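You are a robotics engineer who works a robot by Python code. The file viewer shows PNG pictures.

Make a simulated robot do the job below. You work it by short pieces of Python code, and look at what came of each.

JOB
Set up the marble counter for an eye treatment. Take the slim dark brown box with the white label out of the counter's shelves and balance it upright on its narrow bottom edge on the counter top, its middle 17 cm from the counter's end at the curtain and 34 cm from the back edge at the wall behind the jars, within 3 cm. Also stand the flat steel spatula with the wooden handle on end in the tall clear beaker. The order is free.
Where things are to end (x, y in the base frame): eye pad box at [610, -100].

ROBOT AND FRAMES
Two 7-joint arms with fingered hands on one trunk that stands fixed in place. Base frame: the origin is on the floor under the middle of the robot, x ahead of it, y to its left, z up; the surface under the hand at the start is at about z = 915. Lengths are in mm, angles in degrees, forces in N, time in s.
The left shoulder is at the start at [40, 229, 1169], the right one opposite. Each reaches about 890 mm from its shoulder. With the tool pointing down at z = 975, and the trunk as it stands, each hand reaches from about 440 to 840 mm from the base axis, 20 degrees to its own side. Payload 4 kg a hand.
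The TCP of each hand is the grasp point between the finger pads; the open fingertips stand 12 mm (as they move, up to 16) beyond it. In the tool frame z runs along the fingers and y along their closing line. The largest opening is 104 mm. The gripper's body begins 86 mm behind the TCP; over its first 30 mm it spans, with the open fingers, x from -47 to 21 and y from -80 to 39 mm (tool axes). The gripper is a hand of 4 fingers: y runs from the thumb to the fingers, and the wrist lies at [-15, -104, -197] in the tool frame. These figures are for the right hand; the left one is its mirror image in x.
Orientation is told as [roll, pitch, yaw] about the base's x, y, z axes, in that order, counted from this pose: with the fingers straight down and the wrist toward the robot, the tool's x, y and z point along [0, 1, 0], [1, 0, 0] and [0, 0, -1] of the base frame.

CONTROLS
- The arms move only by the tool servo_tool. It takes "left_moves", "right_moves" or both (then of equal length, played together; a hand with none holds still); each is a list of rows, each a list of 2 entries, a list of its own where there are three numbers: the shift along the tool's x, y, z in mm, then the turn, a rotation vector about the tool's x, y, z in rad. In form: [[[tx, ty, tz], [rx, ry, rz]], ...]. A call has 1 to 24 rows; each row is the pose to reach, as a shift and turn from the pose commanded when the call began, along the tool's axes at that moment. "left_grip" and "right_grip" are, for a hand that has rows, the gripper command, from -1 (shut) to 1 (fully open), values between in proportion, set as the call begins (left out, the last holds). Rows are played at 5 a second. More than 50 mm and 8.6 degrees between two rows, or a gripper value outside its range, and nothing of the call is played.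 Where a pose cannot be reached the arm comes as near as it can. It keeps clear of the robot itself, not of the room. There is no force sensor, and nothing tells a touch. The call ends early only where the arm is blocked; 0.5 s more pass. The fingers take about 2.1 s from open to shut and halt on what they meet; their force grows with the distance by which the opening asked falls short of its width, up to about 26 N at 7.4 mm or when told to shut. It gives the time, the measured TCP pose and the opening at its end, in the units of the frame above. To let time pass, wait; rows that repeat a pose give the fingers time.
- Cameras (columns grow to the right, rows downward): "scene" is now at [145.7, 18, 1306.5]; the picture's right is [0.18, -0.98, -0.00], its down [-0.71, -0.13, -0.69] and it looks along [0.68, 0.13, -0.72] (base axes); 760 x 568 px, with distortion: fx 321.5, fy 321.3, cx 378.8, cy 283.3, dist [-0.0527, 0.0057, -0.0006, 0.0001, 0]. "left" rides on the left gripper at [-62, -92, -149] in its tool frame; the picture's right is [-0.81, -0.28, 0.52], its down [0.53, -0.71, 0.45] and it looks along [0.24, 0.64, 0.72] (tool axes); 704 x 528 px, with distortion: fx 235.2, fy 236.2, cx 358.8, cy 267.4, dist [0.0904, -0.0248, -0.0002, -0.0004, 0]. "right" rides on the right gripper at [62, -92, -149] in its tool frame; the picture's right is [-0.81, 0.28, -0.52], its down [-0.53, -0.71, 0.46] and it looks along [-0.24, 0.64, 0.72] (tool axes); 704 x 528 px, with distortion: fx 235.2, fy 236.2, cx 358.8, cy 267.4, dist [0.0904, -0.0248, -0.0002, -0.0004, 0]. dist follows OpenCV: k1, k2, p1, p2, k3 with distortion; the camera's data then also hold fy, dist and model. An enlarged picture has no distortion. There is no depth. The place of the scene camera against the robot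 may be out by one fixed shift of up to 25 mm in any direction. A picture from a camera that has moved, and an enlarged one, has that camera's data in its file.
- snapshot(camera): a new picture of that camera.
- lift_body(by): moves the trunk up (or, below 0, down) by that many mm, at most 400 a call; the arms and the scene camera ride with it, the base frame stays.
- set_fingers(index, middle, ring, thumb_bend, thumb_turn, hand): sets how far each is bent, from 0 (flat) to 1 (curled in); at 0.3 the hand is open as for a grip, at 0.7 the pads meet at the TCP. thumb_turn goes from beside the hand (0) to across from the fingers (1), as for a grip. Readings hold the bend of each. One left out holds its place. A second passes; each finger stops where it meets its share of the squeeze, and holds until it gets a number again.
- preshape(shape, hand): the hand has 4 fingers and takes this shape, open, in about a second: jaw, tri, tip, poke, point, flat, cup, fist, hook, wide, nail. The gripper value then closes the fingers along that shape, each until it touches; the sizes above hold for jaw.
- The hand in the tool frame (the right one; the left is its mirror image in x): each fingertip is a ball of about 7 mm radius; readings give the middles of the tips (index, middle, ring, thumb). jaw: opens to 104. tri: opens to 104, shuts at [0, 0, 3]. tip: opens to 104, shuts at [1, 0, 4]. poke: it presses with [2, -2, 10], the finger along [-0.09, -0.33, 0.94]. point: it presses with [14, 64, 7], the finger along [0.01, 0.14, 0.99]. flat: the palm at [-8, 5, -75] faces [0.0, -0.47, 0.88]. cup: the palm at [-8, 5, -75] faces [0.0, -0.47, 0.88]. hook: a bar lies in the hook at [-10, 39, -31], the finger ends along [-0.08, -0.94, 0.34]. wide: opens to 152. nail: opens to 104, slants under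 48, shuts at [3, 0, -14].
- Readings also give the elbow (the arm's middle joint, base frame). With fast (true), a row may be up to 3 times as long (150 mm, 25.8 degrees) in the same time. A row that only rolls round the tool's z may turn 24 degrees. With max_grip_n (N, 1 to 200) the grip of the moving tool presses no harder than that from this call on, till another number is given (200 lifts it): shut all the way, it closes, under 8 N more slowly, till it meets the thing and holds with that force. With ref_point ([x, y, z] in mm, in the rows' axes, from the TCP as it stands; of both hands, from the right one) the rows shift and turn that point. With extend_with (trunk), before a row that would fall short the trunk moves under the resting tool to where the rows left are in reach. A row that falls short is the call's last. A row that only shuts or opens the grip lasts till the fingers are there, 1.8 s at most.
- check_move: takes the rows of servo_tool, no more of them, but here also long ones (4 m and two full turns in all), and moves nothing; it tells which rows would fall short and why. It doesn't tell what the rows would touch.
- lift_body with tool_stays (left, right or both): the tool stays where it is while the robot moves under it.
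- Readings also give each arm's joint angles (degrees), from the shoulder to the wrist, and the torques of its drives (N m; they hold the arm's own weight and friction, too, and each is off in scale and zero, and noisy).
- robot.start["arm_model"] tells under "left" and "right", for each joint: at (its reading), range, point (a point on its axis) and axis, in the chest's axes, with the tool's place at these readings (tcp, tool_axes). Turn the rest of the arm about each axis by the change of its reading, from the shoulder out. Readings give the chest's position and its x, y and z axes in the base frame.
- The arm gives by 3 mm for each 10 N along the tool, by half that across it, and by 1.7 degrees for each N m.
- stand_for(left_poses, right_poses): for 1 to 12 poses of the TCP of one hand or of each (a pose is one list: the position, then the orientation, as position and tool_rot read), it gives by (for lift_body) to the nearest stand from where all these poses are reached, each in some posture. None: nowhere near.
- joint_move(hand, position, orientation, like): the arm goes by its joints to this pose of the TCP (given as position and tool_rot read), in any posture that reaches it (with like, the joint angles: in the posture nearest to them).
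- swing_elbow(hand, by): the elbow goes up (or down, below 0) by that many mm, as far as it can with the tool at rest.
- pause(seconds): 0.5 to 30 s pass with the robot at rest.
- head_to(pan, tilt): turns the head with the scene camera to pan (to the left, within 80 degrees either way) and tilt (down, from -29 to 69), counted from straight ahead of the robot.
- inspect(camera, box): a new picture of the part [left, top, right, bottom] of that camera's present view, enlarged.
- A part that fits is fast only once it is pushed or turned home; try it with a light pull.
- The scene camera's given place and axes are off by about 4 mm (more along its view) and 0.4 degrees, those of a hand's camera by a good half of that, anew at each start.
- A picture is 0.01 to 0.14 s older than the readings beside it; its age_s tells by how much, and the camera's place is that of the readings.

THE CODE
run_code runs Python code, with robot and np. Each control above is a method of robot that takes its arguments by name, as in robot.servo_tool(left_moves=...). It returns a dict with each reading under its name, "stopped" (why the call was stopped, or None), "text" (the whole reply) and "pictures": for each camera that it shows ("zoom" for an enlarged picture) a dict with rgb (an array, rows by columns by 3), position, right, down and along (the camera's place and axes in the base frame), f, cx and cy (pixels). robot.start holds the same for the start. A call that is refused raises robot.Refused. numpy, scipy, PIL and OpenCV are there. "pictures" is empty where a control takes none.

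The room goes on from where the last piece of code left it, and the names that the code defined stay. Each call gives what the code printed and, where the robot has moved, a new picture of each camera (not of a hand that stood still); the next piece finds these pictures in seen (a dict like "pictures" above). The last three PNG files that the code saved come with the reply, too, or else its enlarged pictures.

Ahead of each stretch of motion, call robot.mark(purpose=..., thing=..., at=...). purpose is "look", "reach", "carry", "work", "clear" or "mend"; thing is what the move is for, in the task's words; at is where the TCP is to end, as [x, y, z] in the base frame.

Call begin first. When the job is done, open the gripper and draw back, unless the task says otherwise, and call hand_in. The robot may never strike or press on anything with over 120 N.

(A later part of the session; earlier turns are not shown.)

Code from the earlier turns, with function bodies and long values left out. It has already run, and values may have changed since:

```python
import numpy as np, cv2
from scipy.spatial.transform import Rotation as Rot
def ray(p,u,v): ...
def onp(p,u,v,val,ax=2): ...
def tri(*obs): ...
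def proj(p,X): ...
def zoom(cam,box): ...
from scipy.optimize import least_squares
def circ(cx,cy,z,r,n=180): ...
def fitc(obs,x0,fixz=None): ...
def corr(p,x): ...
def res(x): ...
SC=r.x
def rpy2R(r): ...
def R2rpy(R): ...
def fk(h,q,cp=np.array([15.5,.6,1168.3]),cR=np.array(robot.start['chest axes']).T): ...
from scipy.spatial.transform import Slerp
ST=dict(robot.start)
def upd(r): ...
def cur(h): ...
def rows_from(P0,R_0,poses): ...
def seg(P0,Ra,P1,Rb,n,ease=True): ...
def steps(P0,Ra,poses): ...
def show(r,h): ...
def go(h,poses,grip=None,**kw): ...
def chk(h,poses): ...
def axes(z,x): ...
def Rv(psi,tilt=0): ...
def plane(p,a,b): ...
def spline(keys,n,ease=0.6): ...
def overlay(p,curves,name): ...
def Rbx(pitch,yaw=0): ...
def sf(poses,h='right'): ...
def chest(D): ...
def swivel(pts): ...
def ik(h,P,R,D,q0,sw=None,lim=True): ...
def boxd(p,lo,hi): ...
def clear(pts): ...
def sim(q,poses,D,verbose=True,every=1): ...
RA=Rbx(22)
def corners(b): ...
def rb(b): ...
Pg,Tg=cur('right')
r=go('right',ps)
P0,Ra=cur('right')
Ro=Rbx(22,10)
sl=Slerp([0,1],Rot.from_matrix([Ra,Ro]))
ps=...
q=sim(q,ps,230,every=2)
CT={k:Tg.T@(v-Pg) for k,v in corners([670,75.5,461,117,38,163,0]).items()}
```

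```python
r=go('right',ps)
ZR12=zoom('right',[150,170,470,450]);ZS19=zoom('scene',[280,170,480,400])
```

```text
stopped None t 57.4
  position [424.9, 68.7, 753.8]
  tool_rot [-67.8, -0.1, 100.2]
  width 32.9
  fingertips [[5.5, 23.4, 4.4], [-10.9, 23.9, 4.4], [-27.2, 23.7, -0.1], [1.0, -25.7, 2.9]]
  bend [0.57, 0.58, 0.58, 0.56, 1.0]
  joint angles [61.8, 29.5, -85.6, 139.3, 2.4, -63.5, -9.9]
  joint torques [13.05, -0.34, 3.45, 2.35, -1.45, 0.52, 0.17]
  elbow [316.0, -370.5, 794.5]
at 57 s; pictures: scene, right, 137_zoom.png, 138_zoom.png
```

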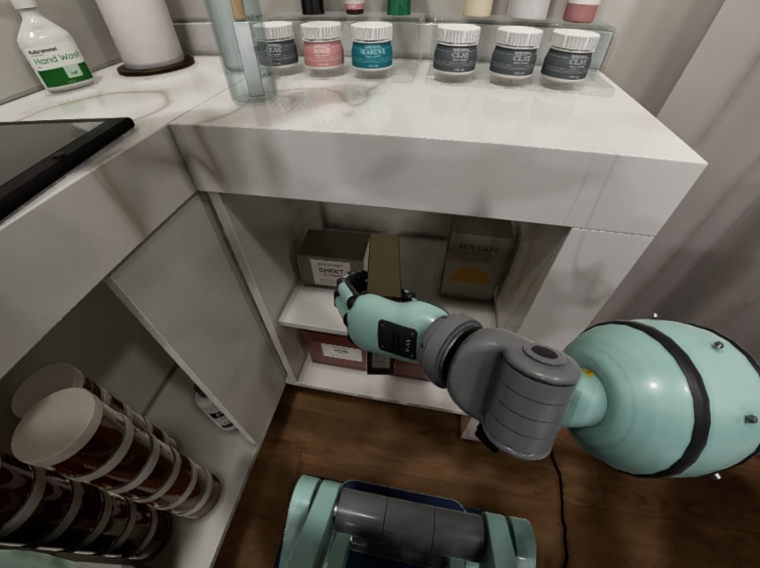

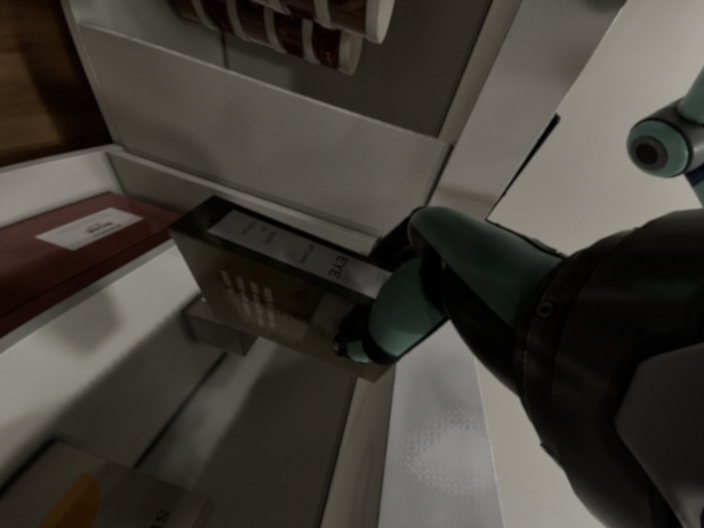

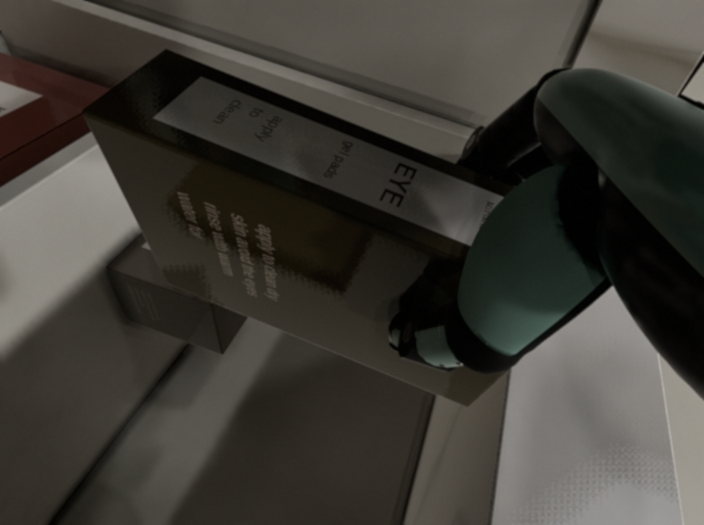

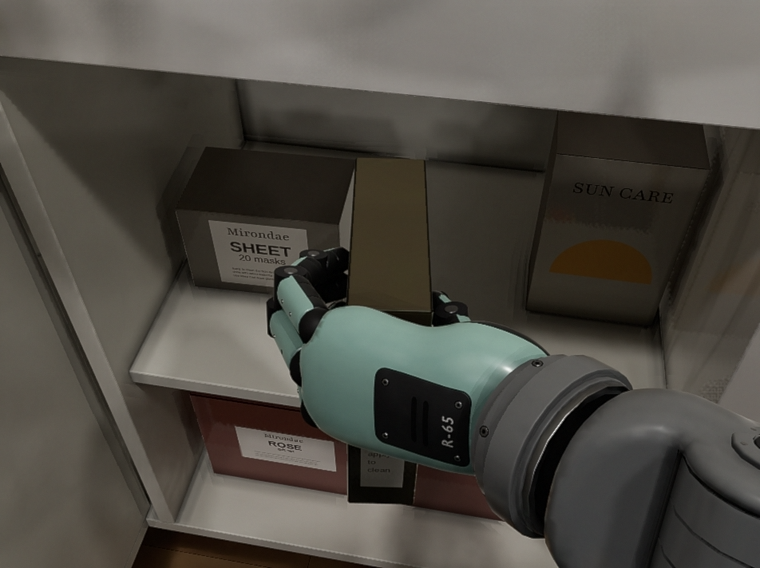

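```python
c19=corr(ZS19,SC);P,T=cur('right')
def cor2(b,dims):
    d,w,h=dims;R=Rot.from_euler('xyz',b[3:6],degrees=True).as_matrix()
    return {f'{n1}{n2}{n3}':b[:3]+R@np.array([i*d/2,j*w/2,k*h]) for n1,i in(('f',-1),('b',1)) for n2,j in(('L',1),('R',-1)) for n3,k in(('B',0),('T',1))}
def fitbox(OB,x0,dims=None):
    def f(b):
        C=cor2(b,dims if dims is not None else b[6:9]);o=[]
        for p,k,u,v in OB:
            oo,d=ray(p,u,v);o+=list(np.cross(C[k]-oo,d))
        return o
    r=least_squares(f,x0);print(r.x,np.linalg.norm(r.fun.reshape(-1,3),axis=1));return r.x
OB=[(ZR12,'fLB',165,50),(ZR12,'fRB',83,114),(ZR12,'bRT',467,406),(ZR12,'bRB',168,283),(c19,'bLT',357,158),(c19,'bRT',425,160),(c19,'fRT',432,312),(c19,'fLB',348,501),(c19,'fRB',412,504)]
b=fitbox(OB,[440,70,632,0,0,10,117,38,163])
b2=fitbox(OB,[440,70,632,0,0,10],(117,38,163))
print({k:v for k,v in cor2(b,b[6:9]).items()})
```

```text
[432.2  72.  634.8   2.1   3.5  10.4 118.6  36.8 161.4] [0.2 0.5 2.3 0.6 0.8 1.8 0.6 0.7 0.9]
[432.3  72.5 633.7   2.2   3.2  10.3] [0.1 1.2 2.8 0.6 1.3 1.4 1.  0.9 1. ]
{'fLB': array([370.7,  79.5, 639.1]), 'fLT': array([381.4,  75.4, 800.1]), 'fRB': array([377.2,  43.3, 637.8]), 'fRT': array([388. ,  39.2, 798.8]), 'bLB': array([487.1, 100.7, 631.9]), 'bLT': array([497.9,  96.7, 792.9]), 'bRB': array([493.7,  64.5, 630.5]), 'bRT': array([504.4,  60.5, 791.5])}
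at 57 s; pictures: none, as the robot has not moved
```

```python
Rbox=Rot.from_euler('xyz',b[3:6],degrees=True).as_matrix()
RboxT=T.T@Rbox;PboxT=T.T@(b[:3]-P);DIM=b[6:9].copy()
r=upd(robot.lift_body(by=315));show(r,'right');print(r['left_position'])
ZR13=zoom('right',[150,170,470,450]);ZS20=zoom('scene',[280,170,480,400])
P0,Ra=cur('right')
Rpl=RboxT.T;Ppl=np.array([610,-100,915])-Rpl@PboxT;print(Ppl,R2rpy(Rpl))
```

```text
stopped None t 61.7
  position [426.3, 69.0, 1068.8]
  tool_rot [-67.7, -0.1, 100.2]
  width 32.9
  fingertips [[5.5, 23.4, 4.4], [-10.9, 23.9, 4.4], [-27.2, 23.7, -0.1], [1.0, -25.7, 2.9]]
  bend [0.57, 0.58, 0.58, 0.56, 1.0]
  joint angles [62.1, 29.4, -86.0, 139.8, 2.2, -64.1, -9.4]
  joint torques [13.9, -0.63, 3.7, 2.8, -1.23, 0.37, 0.12]
  elbow [320.5, -369.8, 1108.8]
[560.6, 199.2, 1485.5]
[ 595.   -97.6 1033.3] [-71.3   2.   89.8]
at 62 s; pictures: scene, right, left, 141_zoom.png, 142_zoom.png
```

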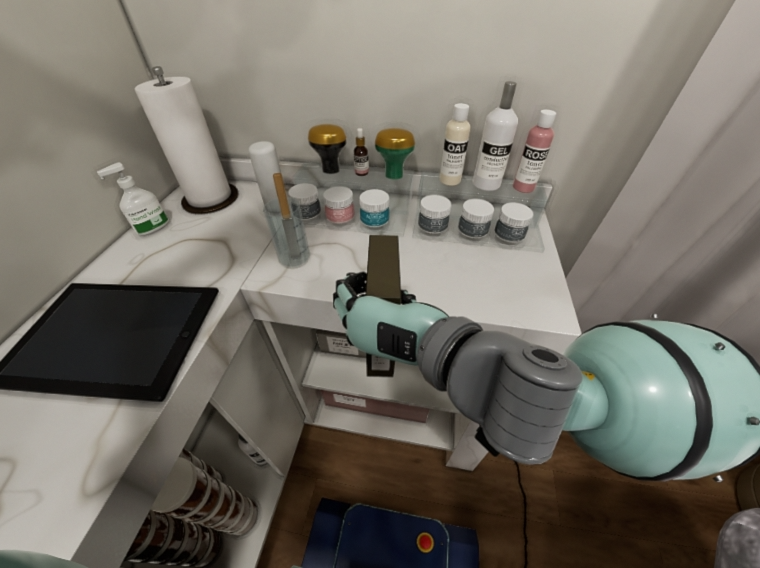

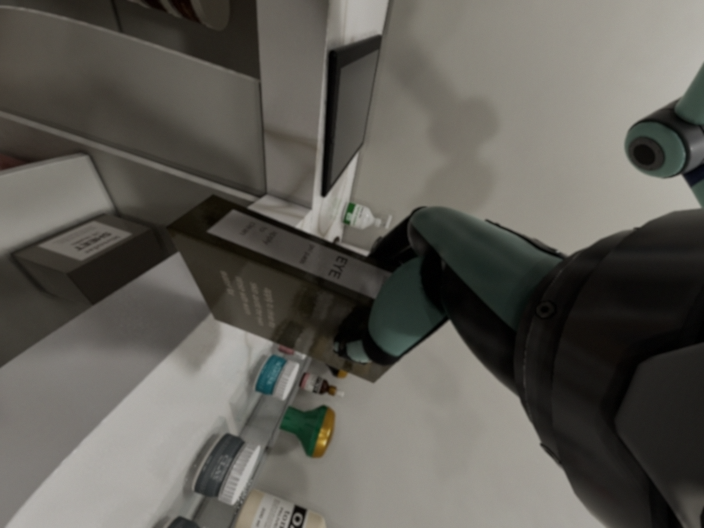

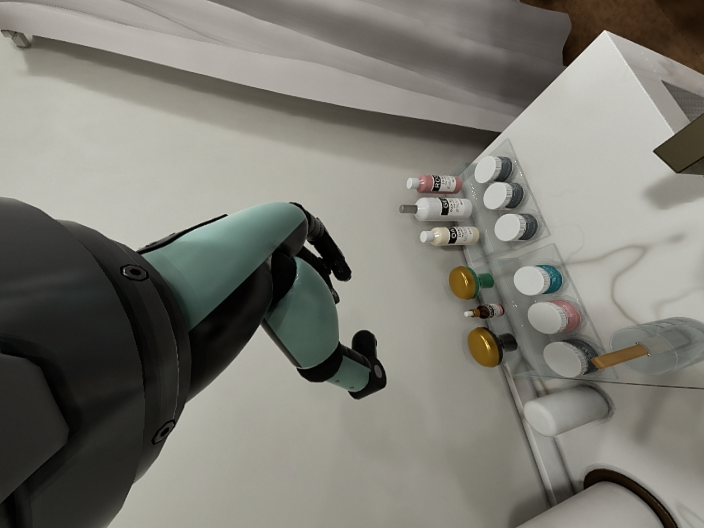

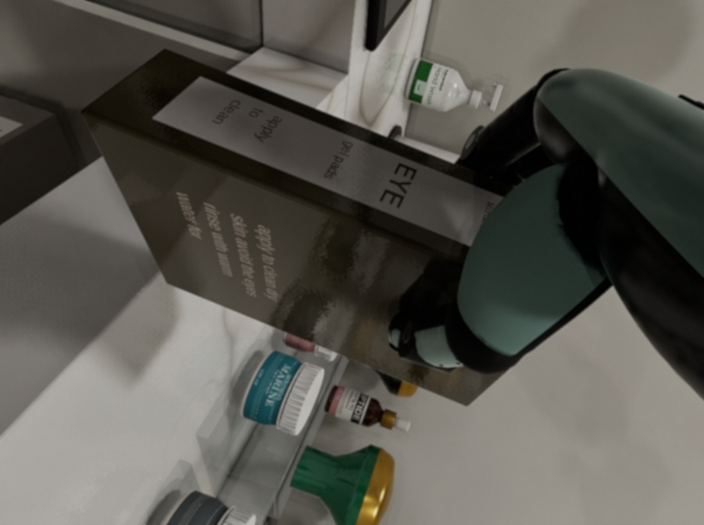

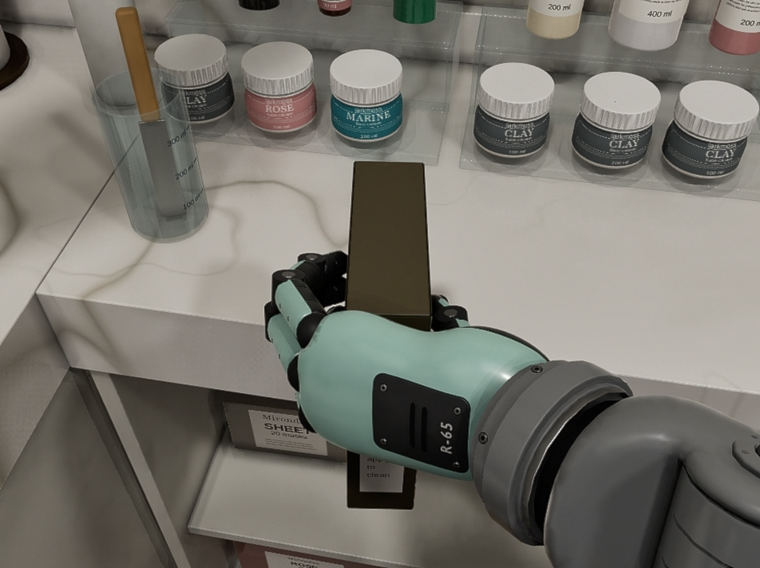

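```python
sl=Slerp([0,1],Rot.from_matrix([Ra,Rpl]))
ps=spline([(0,P0,Ra),(0.45,[505,-15,1072],sl(.5).as_matrix()),(0.8,[578,-84,1062],sl(.95).as_matrix()),(1,Ppl+[0,0,11],Rpl)],14)
print(steps(P0,Ra,ps))
r=go('right',ps)
ZR14=zoom('right',[150,170,470,450]);ZS21=zoom('scene',[420,150,620,330]);ZL16=zoom('left',[540,30,700,170])
```

```text
(np.float64(29.836703318191205), np.float64(1.5492410978048499))
stopped None t 65.7
  position [592.6, -97.8, 1047.1]
  tool_rot [-71.8, 2.1, 90.2]
  width 33.2
  fingertips [[5.5, 23.4, 4.4], [-9.8, 23.2, 4.0], [-27.2, 23.7, -0.1], [0.3, -25.3, 2.8]]
  bend [0.57, 0.57, 0.58, 0.56, 1.0]
  joint angles [62.9, 51.9, -80.7, 121.3, 5.2, -32.8, -11.9]
  joint torques [14.67, 4.01, 4.78, 2.07, -0.75, 0.36, 0.25]
  elbow [252.6, -481.6, 1155.5]
at 66 s; pictures: scene, right, 145_zoom.png, 146_zoom.png, 147_zoom.png
```

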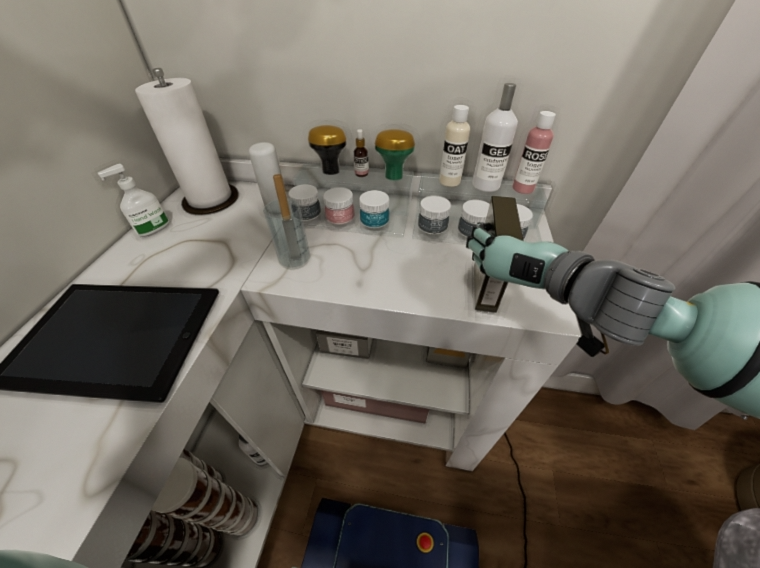

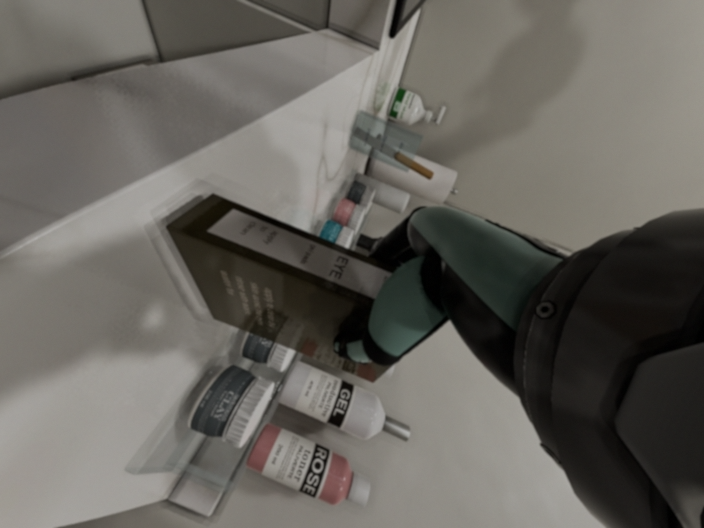

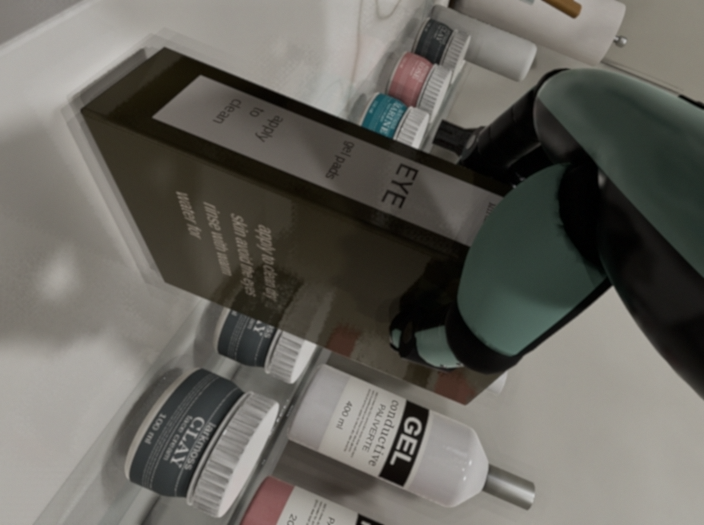

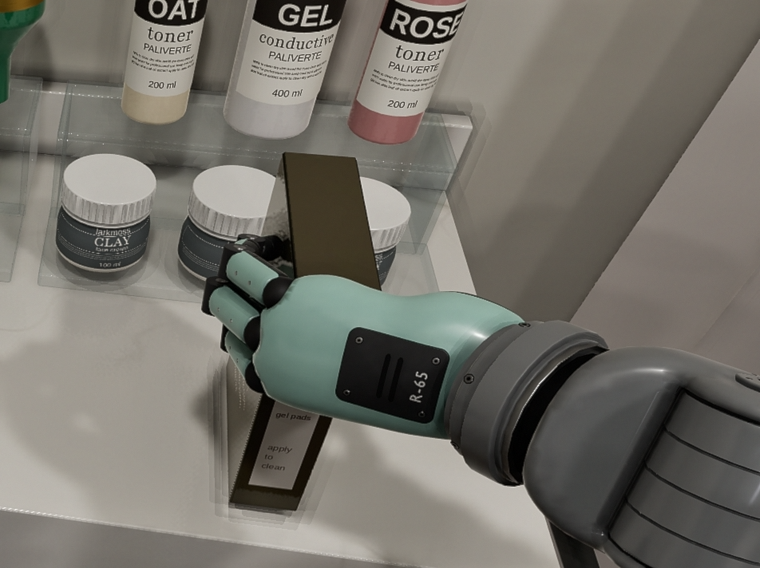

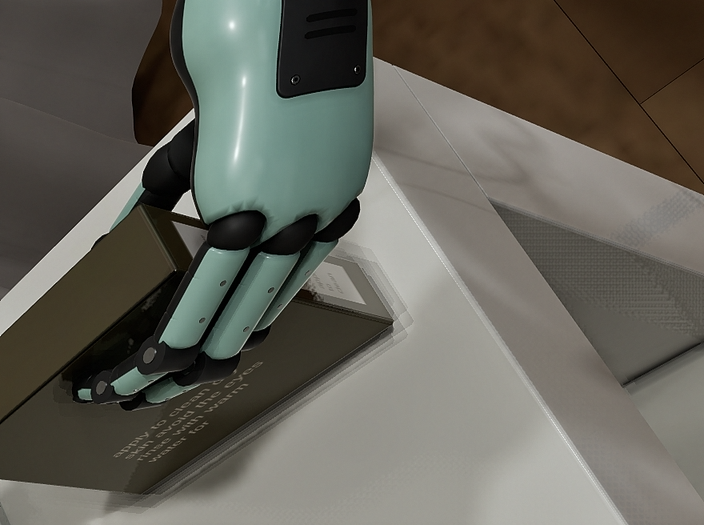

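```python
c21=corr(ZS21,SC);P,T=cur('right')
OB=[(ZR14,'fLB',163,48),(ZR14,'fRB',80,111),(ZR14,'bRT',466,405),(ZR14,'bRB',166,281),(c21,'bLT',283,153),(c21,'bRT',356,158),(c21,'fLB',229,503),(c21,'fRB',296,510),
(ZL16,'fLB',393,322),(ZL16,'bLB',150,494),(ZL16,'fLT',176,271),(ZL16,'fRT',140,204),(ZL16,'fRB',359,259)]
b=fitbox(OB,[610,-100,928,0,0,0,117,38,163])
print(cor2(b,b[6:9]))
```

```text
[ 607.3 -100.3  926.7   -0.6    0.4    0.5  116.7   37.9  163.3] [1.  1.3 2.3 0.8 1.4 2.4 0.6 1.1 1.9 1.2 1.  0.7 1.1]
{'fLB': array([548.8, -81.9, 926.9]), 'fLT': array([ 550. ,  -80.3, 1090.2]), 'fRB': array([ 549.1, -119.8,  927.3]), 'fRT': array([ 550.3, -118.2, 1090.6]), 'bLB': array([665.5, -80.9, 926.1]), 'bLT': array([ 666.7,  -79.3, 1089.4]), 'bRB': array([ 665.8, -118.7,  926.5]), 'bRT': array([ 667. , -117.1, 1089.7])}
at 66 s; pictures: none, as the robot has not moved
```

```python
ps=[(P+np.array(d),T) for d in([1.5,0,-5],[2.5,0,-9],[2.5,0,-12],[2.5,0,-14])]
r=go('right',ps)
ZR15=zoom('right',[150,170,470,450]);ZS22=zoom('scene',[450,270,530,330]);ZL17=zoom('left',[560,80,660,170])
```

```text
stopped None t 66.9
  position [595.3, -96.8, 1035.9]
  tool_rot [-72.0, 1.8, 90.1]
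  width 33.1
  fingertips [[5.2, 23.2, 4.0], [-9.8, 23.2, 4.0], [-27.2, 23.7, -0.1], [-1.6, -27.2, 3.4]]
  bend [0.58, 0.57, 0.58, 0.58, 1.0]
  joint angles [60.8, 51.2, -79.9, 119.8, 3.0, -31.6, -11.5]
  joint torques [11.05, 4.48, 2.32, 1.42, 0.22, 0.08, 0.52]
  elbow [250.5, -478.4, 1144.9]
at 67 s; pictures: scene, right, 150_zoom.png, 151_zoom.png, 152_zoom.png
```

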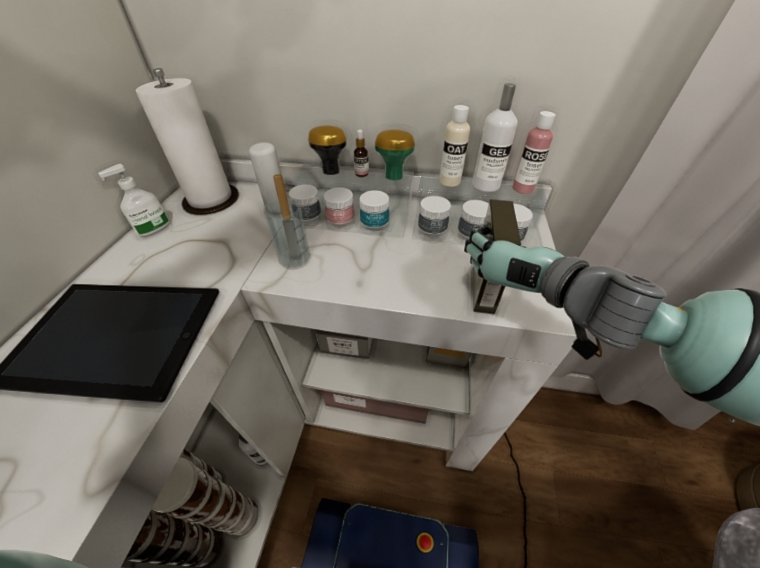

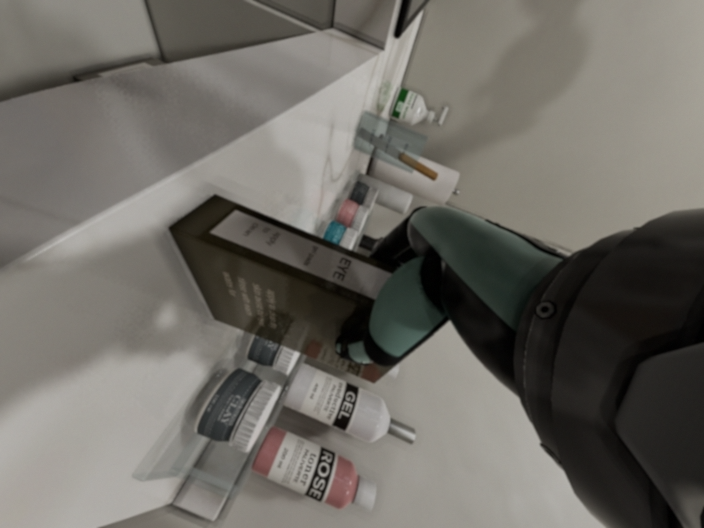

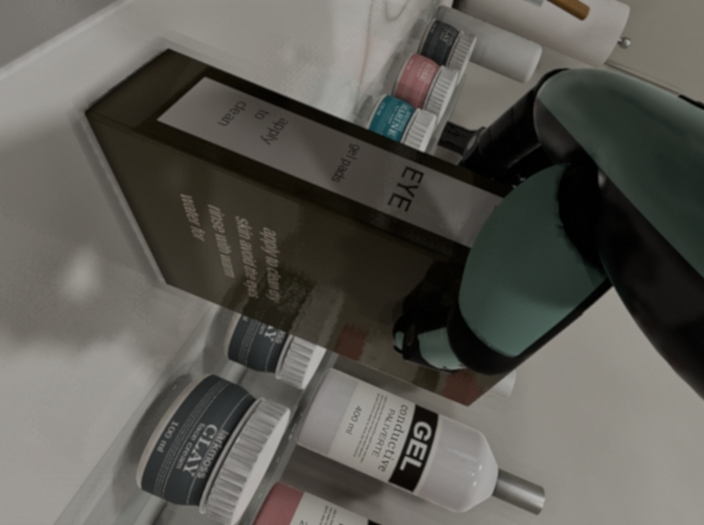

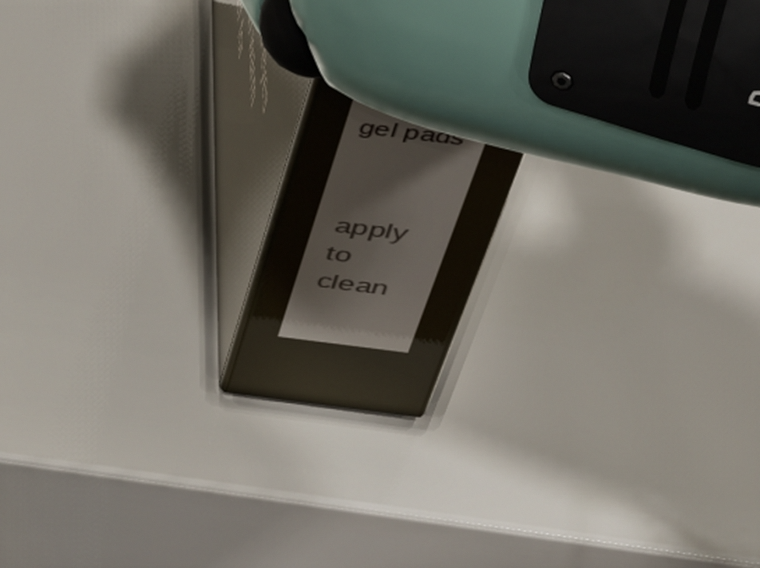

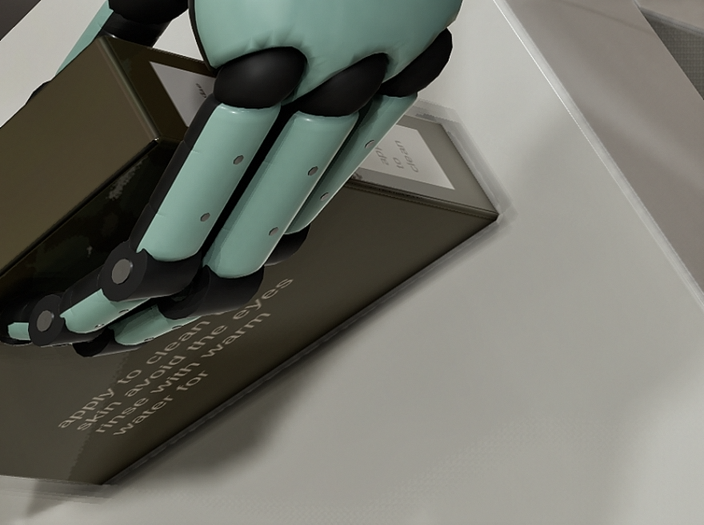

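```python
P,T=cur('right')
robot.mark(purpose='clear',thing='slim dark brown box with the white label',at=[480,-100,1090])
ps=[(P+np.array(d),T) for d in([0,0,1.5],[0,0,2],[0,0,2],[0,0,2],[0,0,2],[-5,0,4],[-18,0,8],[-38,0,15],[-62,0,25],[-85,-1,37],[-103,-2,48],[-115,-3,55])]
chk('right',ps)
r=go('right',ps,grip=1.0)
ZR16=zoom('right',[150,170,470,450]);ZS23=zoom('scene',[420,170,600,340]);ZL18=zoom('left',[520,20,700,190])
```

```text
every row is in reach
right fingertips at the last pose, as now bent (base frame): [[484.0, -78.0, 1080.0], [489.0, -77.0, 1095.0], [490.0, -75.0, 1112.0], [485.0, -127.0, 1088.0]]
stopped None t 70.2
  position [482.3, -101.1, 1087.6]
  tool_rot [-71.7, 2.1, 90.2]
  width 96.7
  fingertips [[5.5, 56.0, 3.9], [-11.6, 58.9, 4.0], [-26.9, 60.3, 1.1], [-0.5, -59.5, 0.7]]
  bend [0.32, 0.3, 0.3, 0.35, 0.97]
  joint angles [61.1, 59.8, -79.2, 144.8, 3.6, -48.3, -9.6]
  joint torques [10.4, 4.59, 2.88, 2.27, -0.86, 0.41, 0.32]
  elbow [215.7, -510.7, 1166.6]
at 71 s; pictures: scene, right, 156_zoom.png, 157_zoom.png, 158_zoom.png
```

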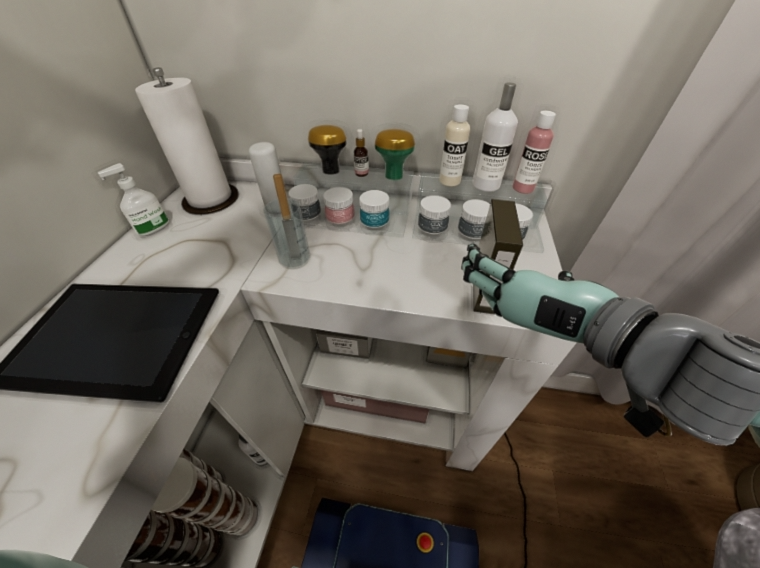

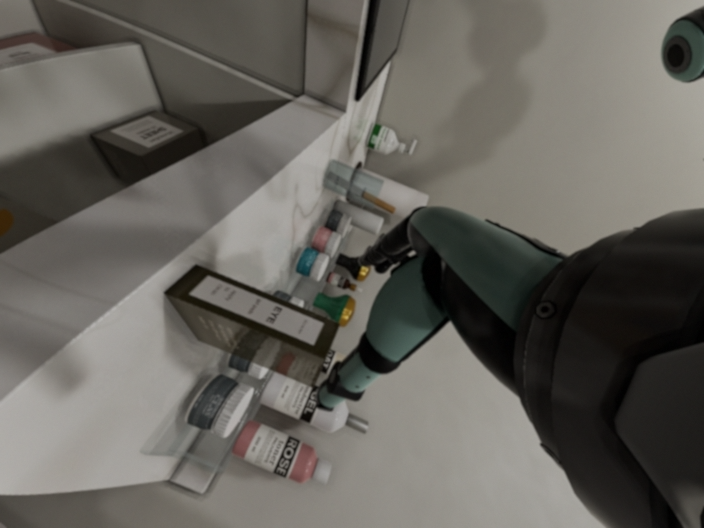

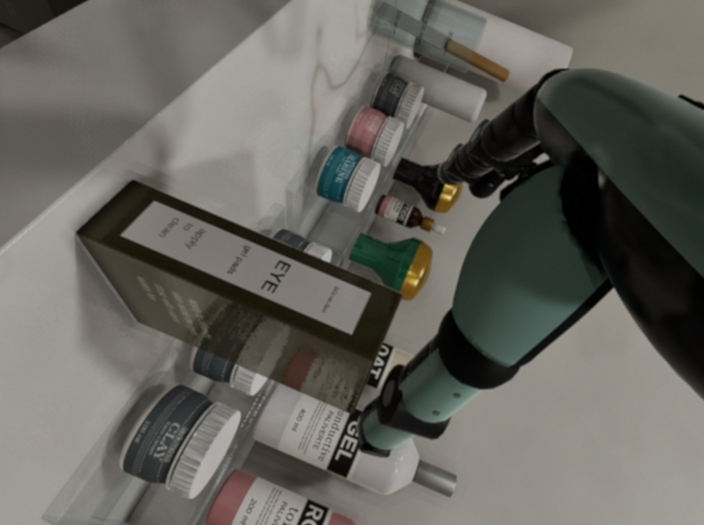

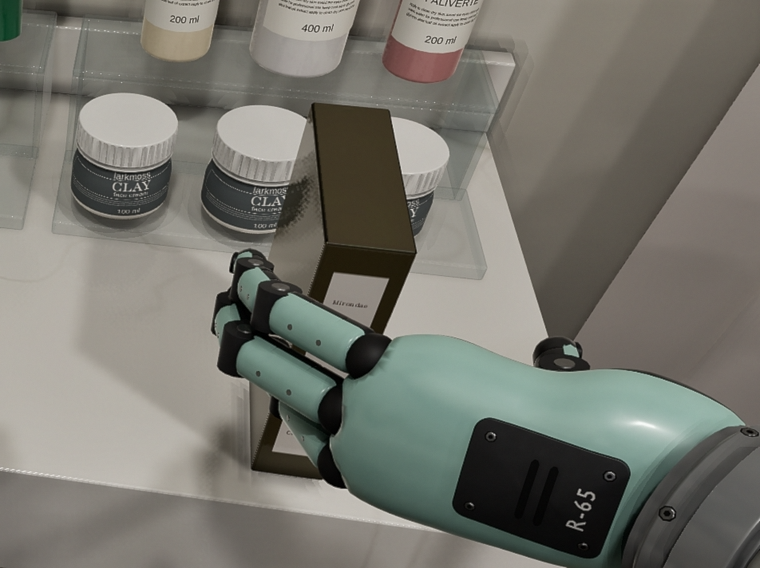

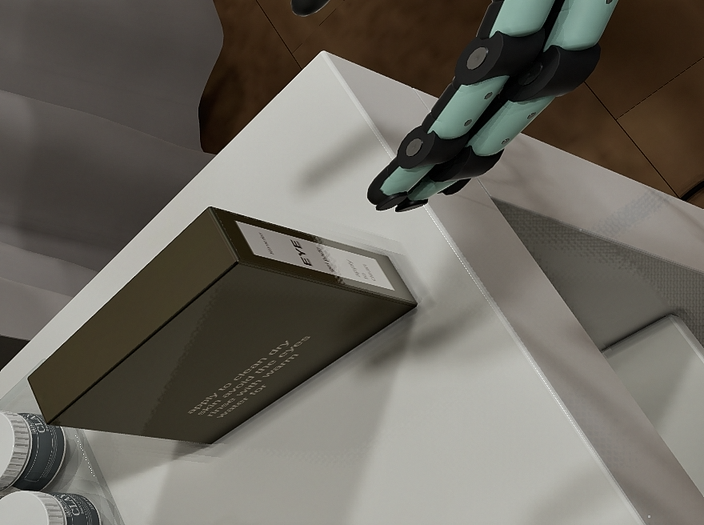

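```python
c23=corr(ZS23,SC)
OB=[(ZR16,'fLB',132,180),(ZR16,'fRB',77,232),(ZR16,'fLT',400,293),(ZR16,'fRT',374,356),(c23,'bLT',312,103),(c23,'bRT',389,109),(c23,'fLT',326,244),(c23,'fRT',416,253),(c23,'fLB',251,469),
(ZL18,'fLB',417,303),(ZL18,'bLB',209,444),(ZL18,'fLT',238,262),(ZL18,'fRT',211,207),(ZL18,'bLT',46,423),(ZL18,'bRT',27,379)]
b=fitbox(OB,[610,-100,915,0,0,0,117,38,163])
print('counter corner',onp(ZL18,323,51,915))
z=zoom('scene',[220,130,400,280]);z=zoom('left',[560,290,704,410])
```

```text
[ 610.9 -100.7  920.1    0.     0.1   -0.9  119.7   37.5  160.9] [0.3 0.7 2.2 2.7 0.7 1.2 0.6 2.  0.6 0.9 0.8 1.4 0.8 0.9 0.3]
counter corner [ 529.4 -268.3  915. ]
at 73 s; pictures: 160_zoom.png, 161_zoom.png
```

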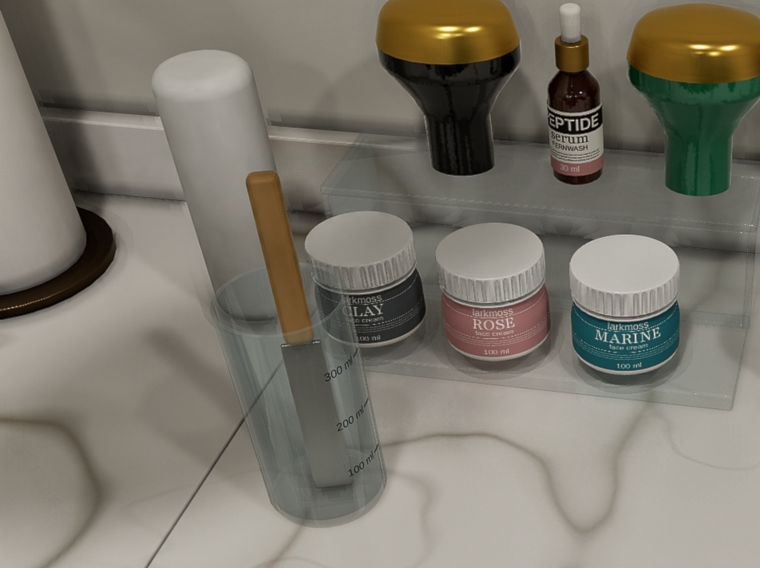

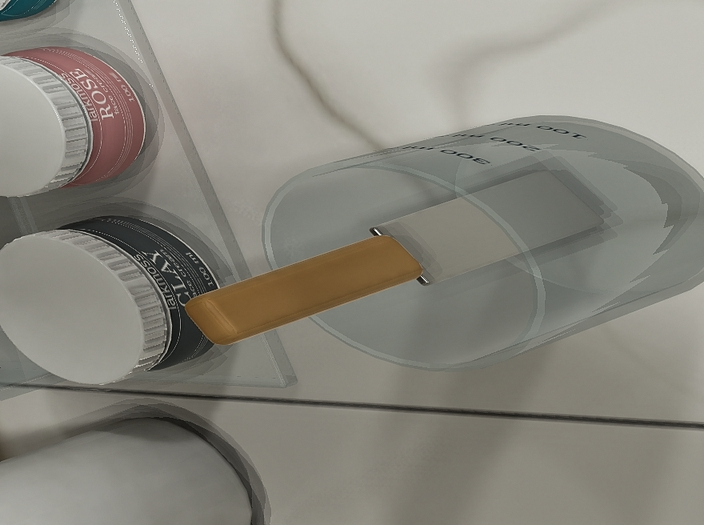

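Request:
hand_in()

```text
Handed in.
```

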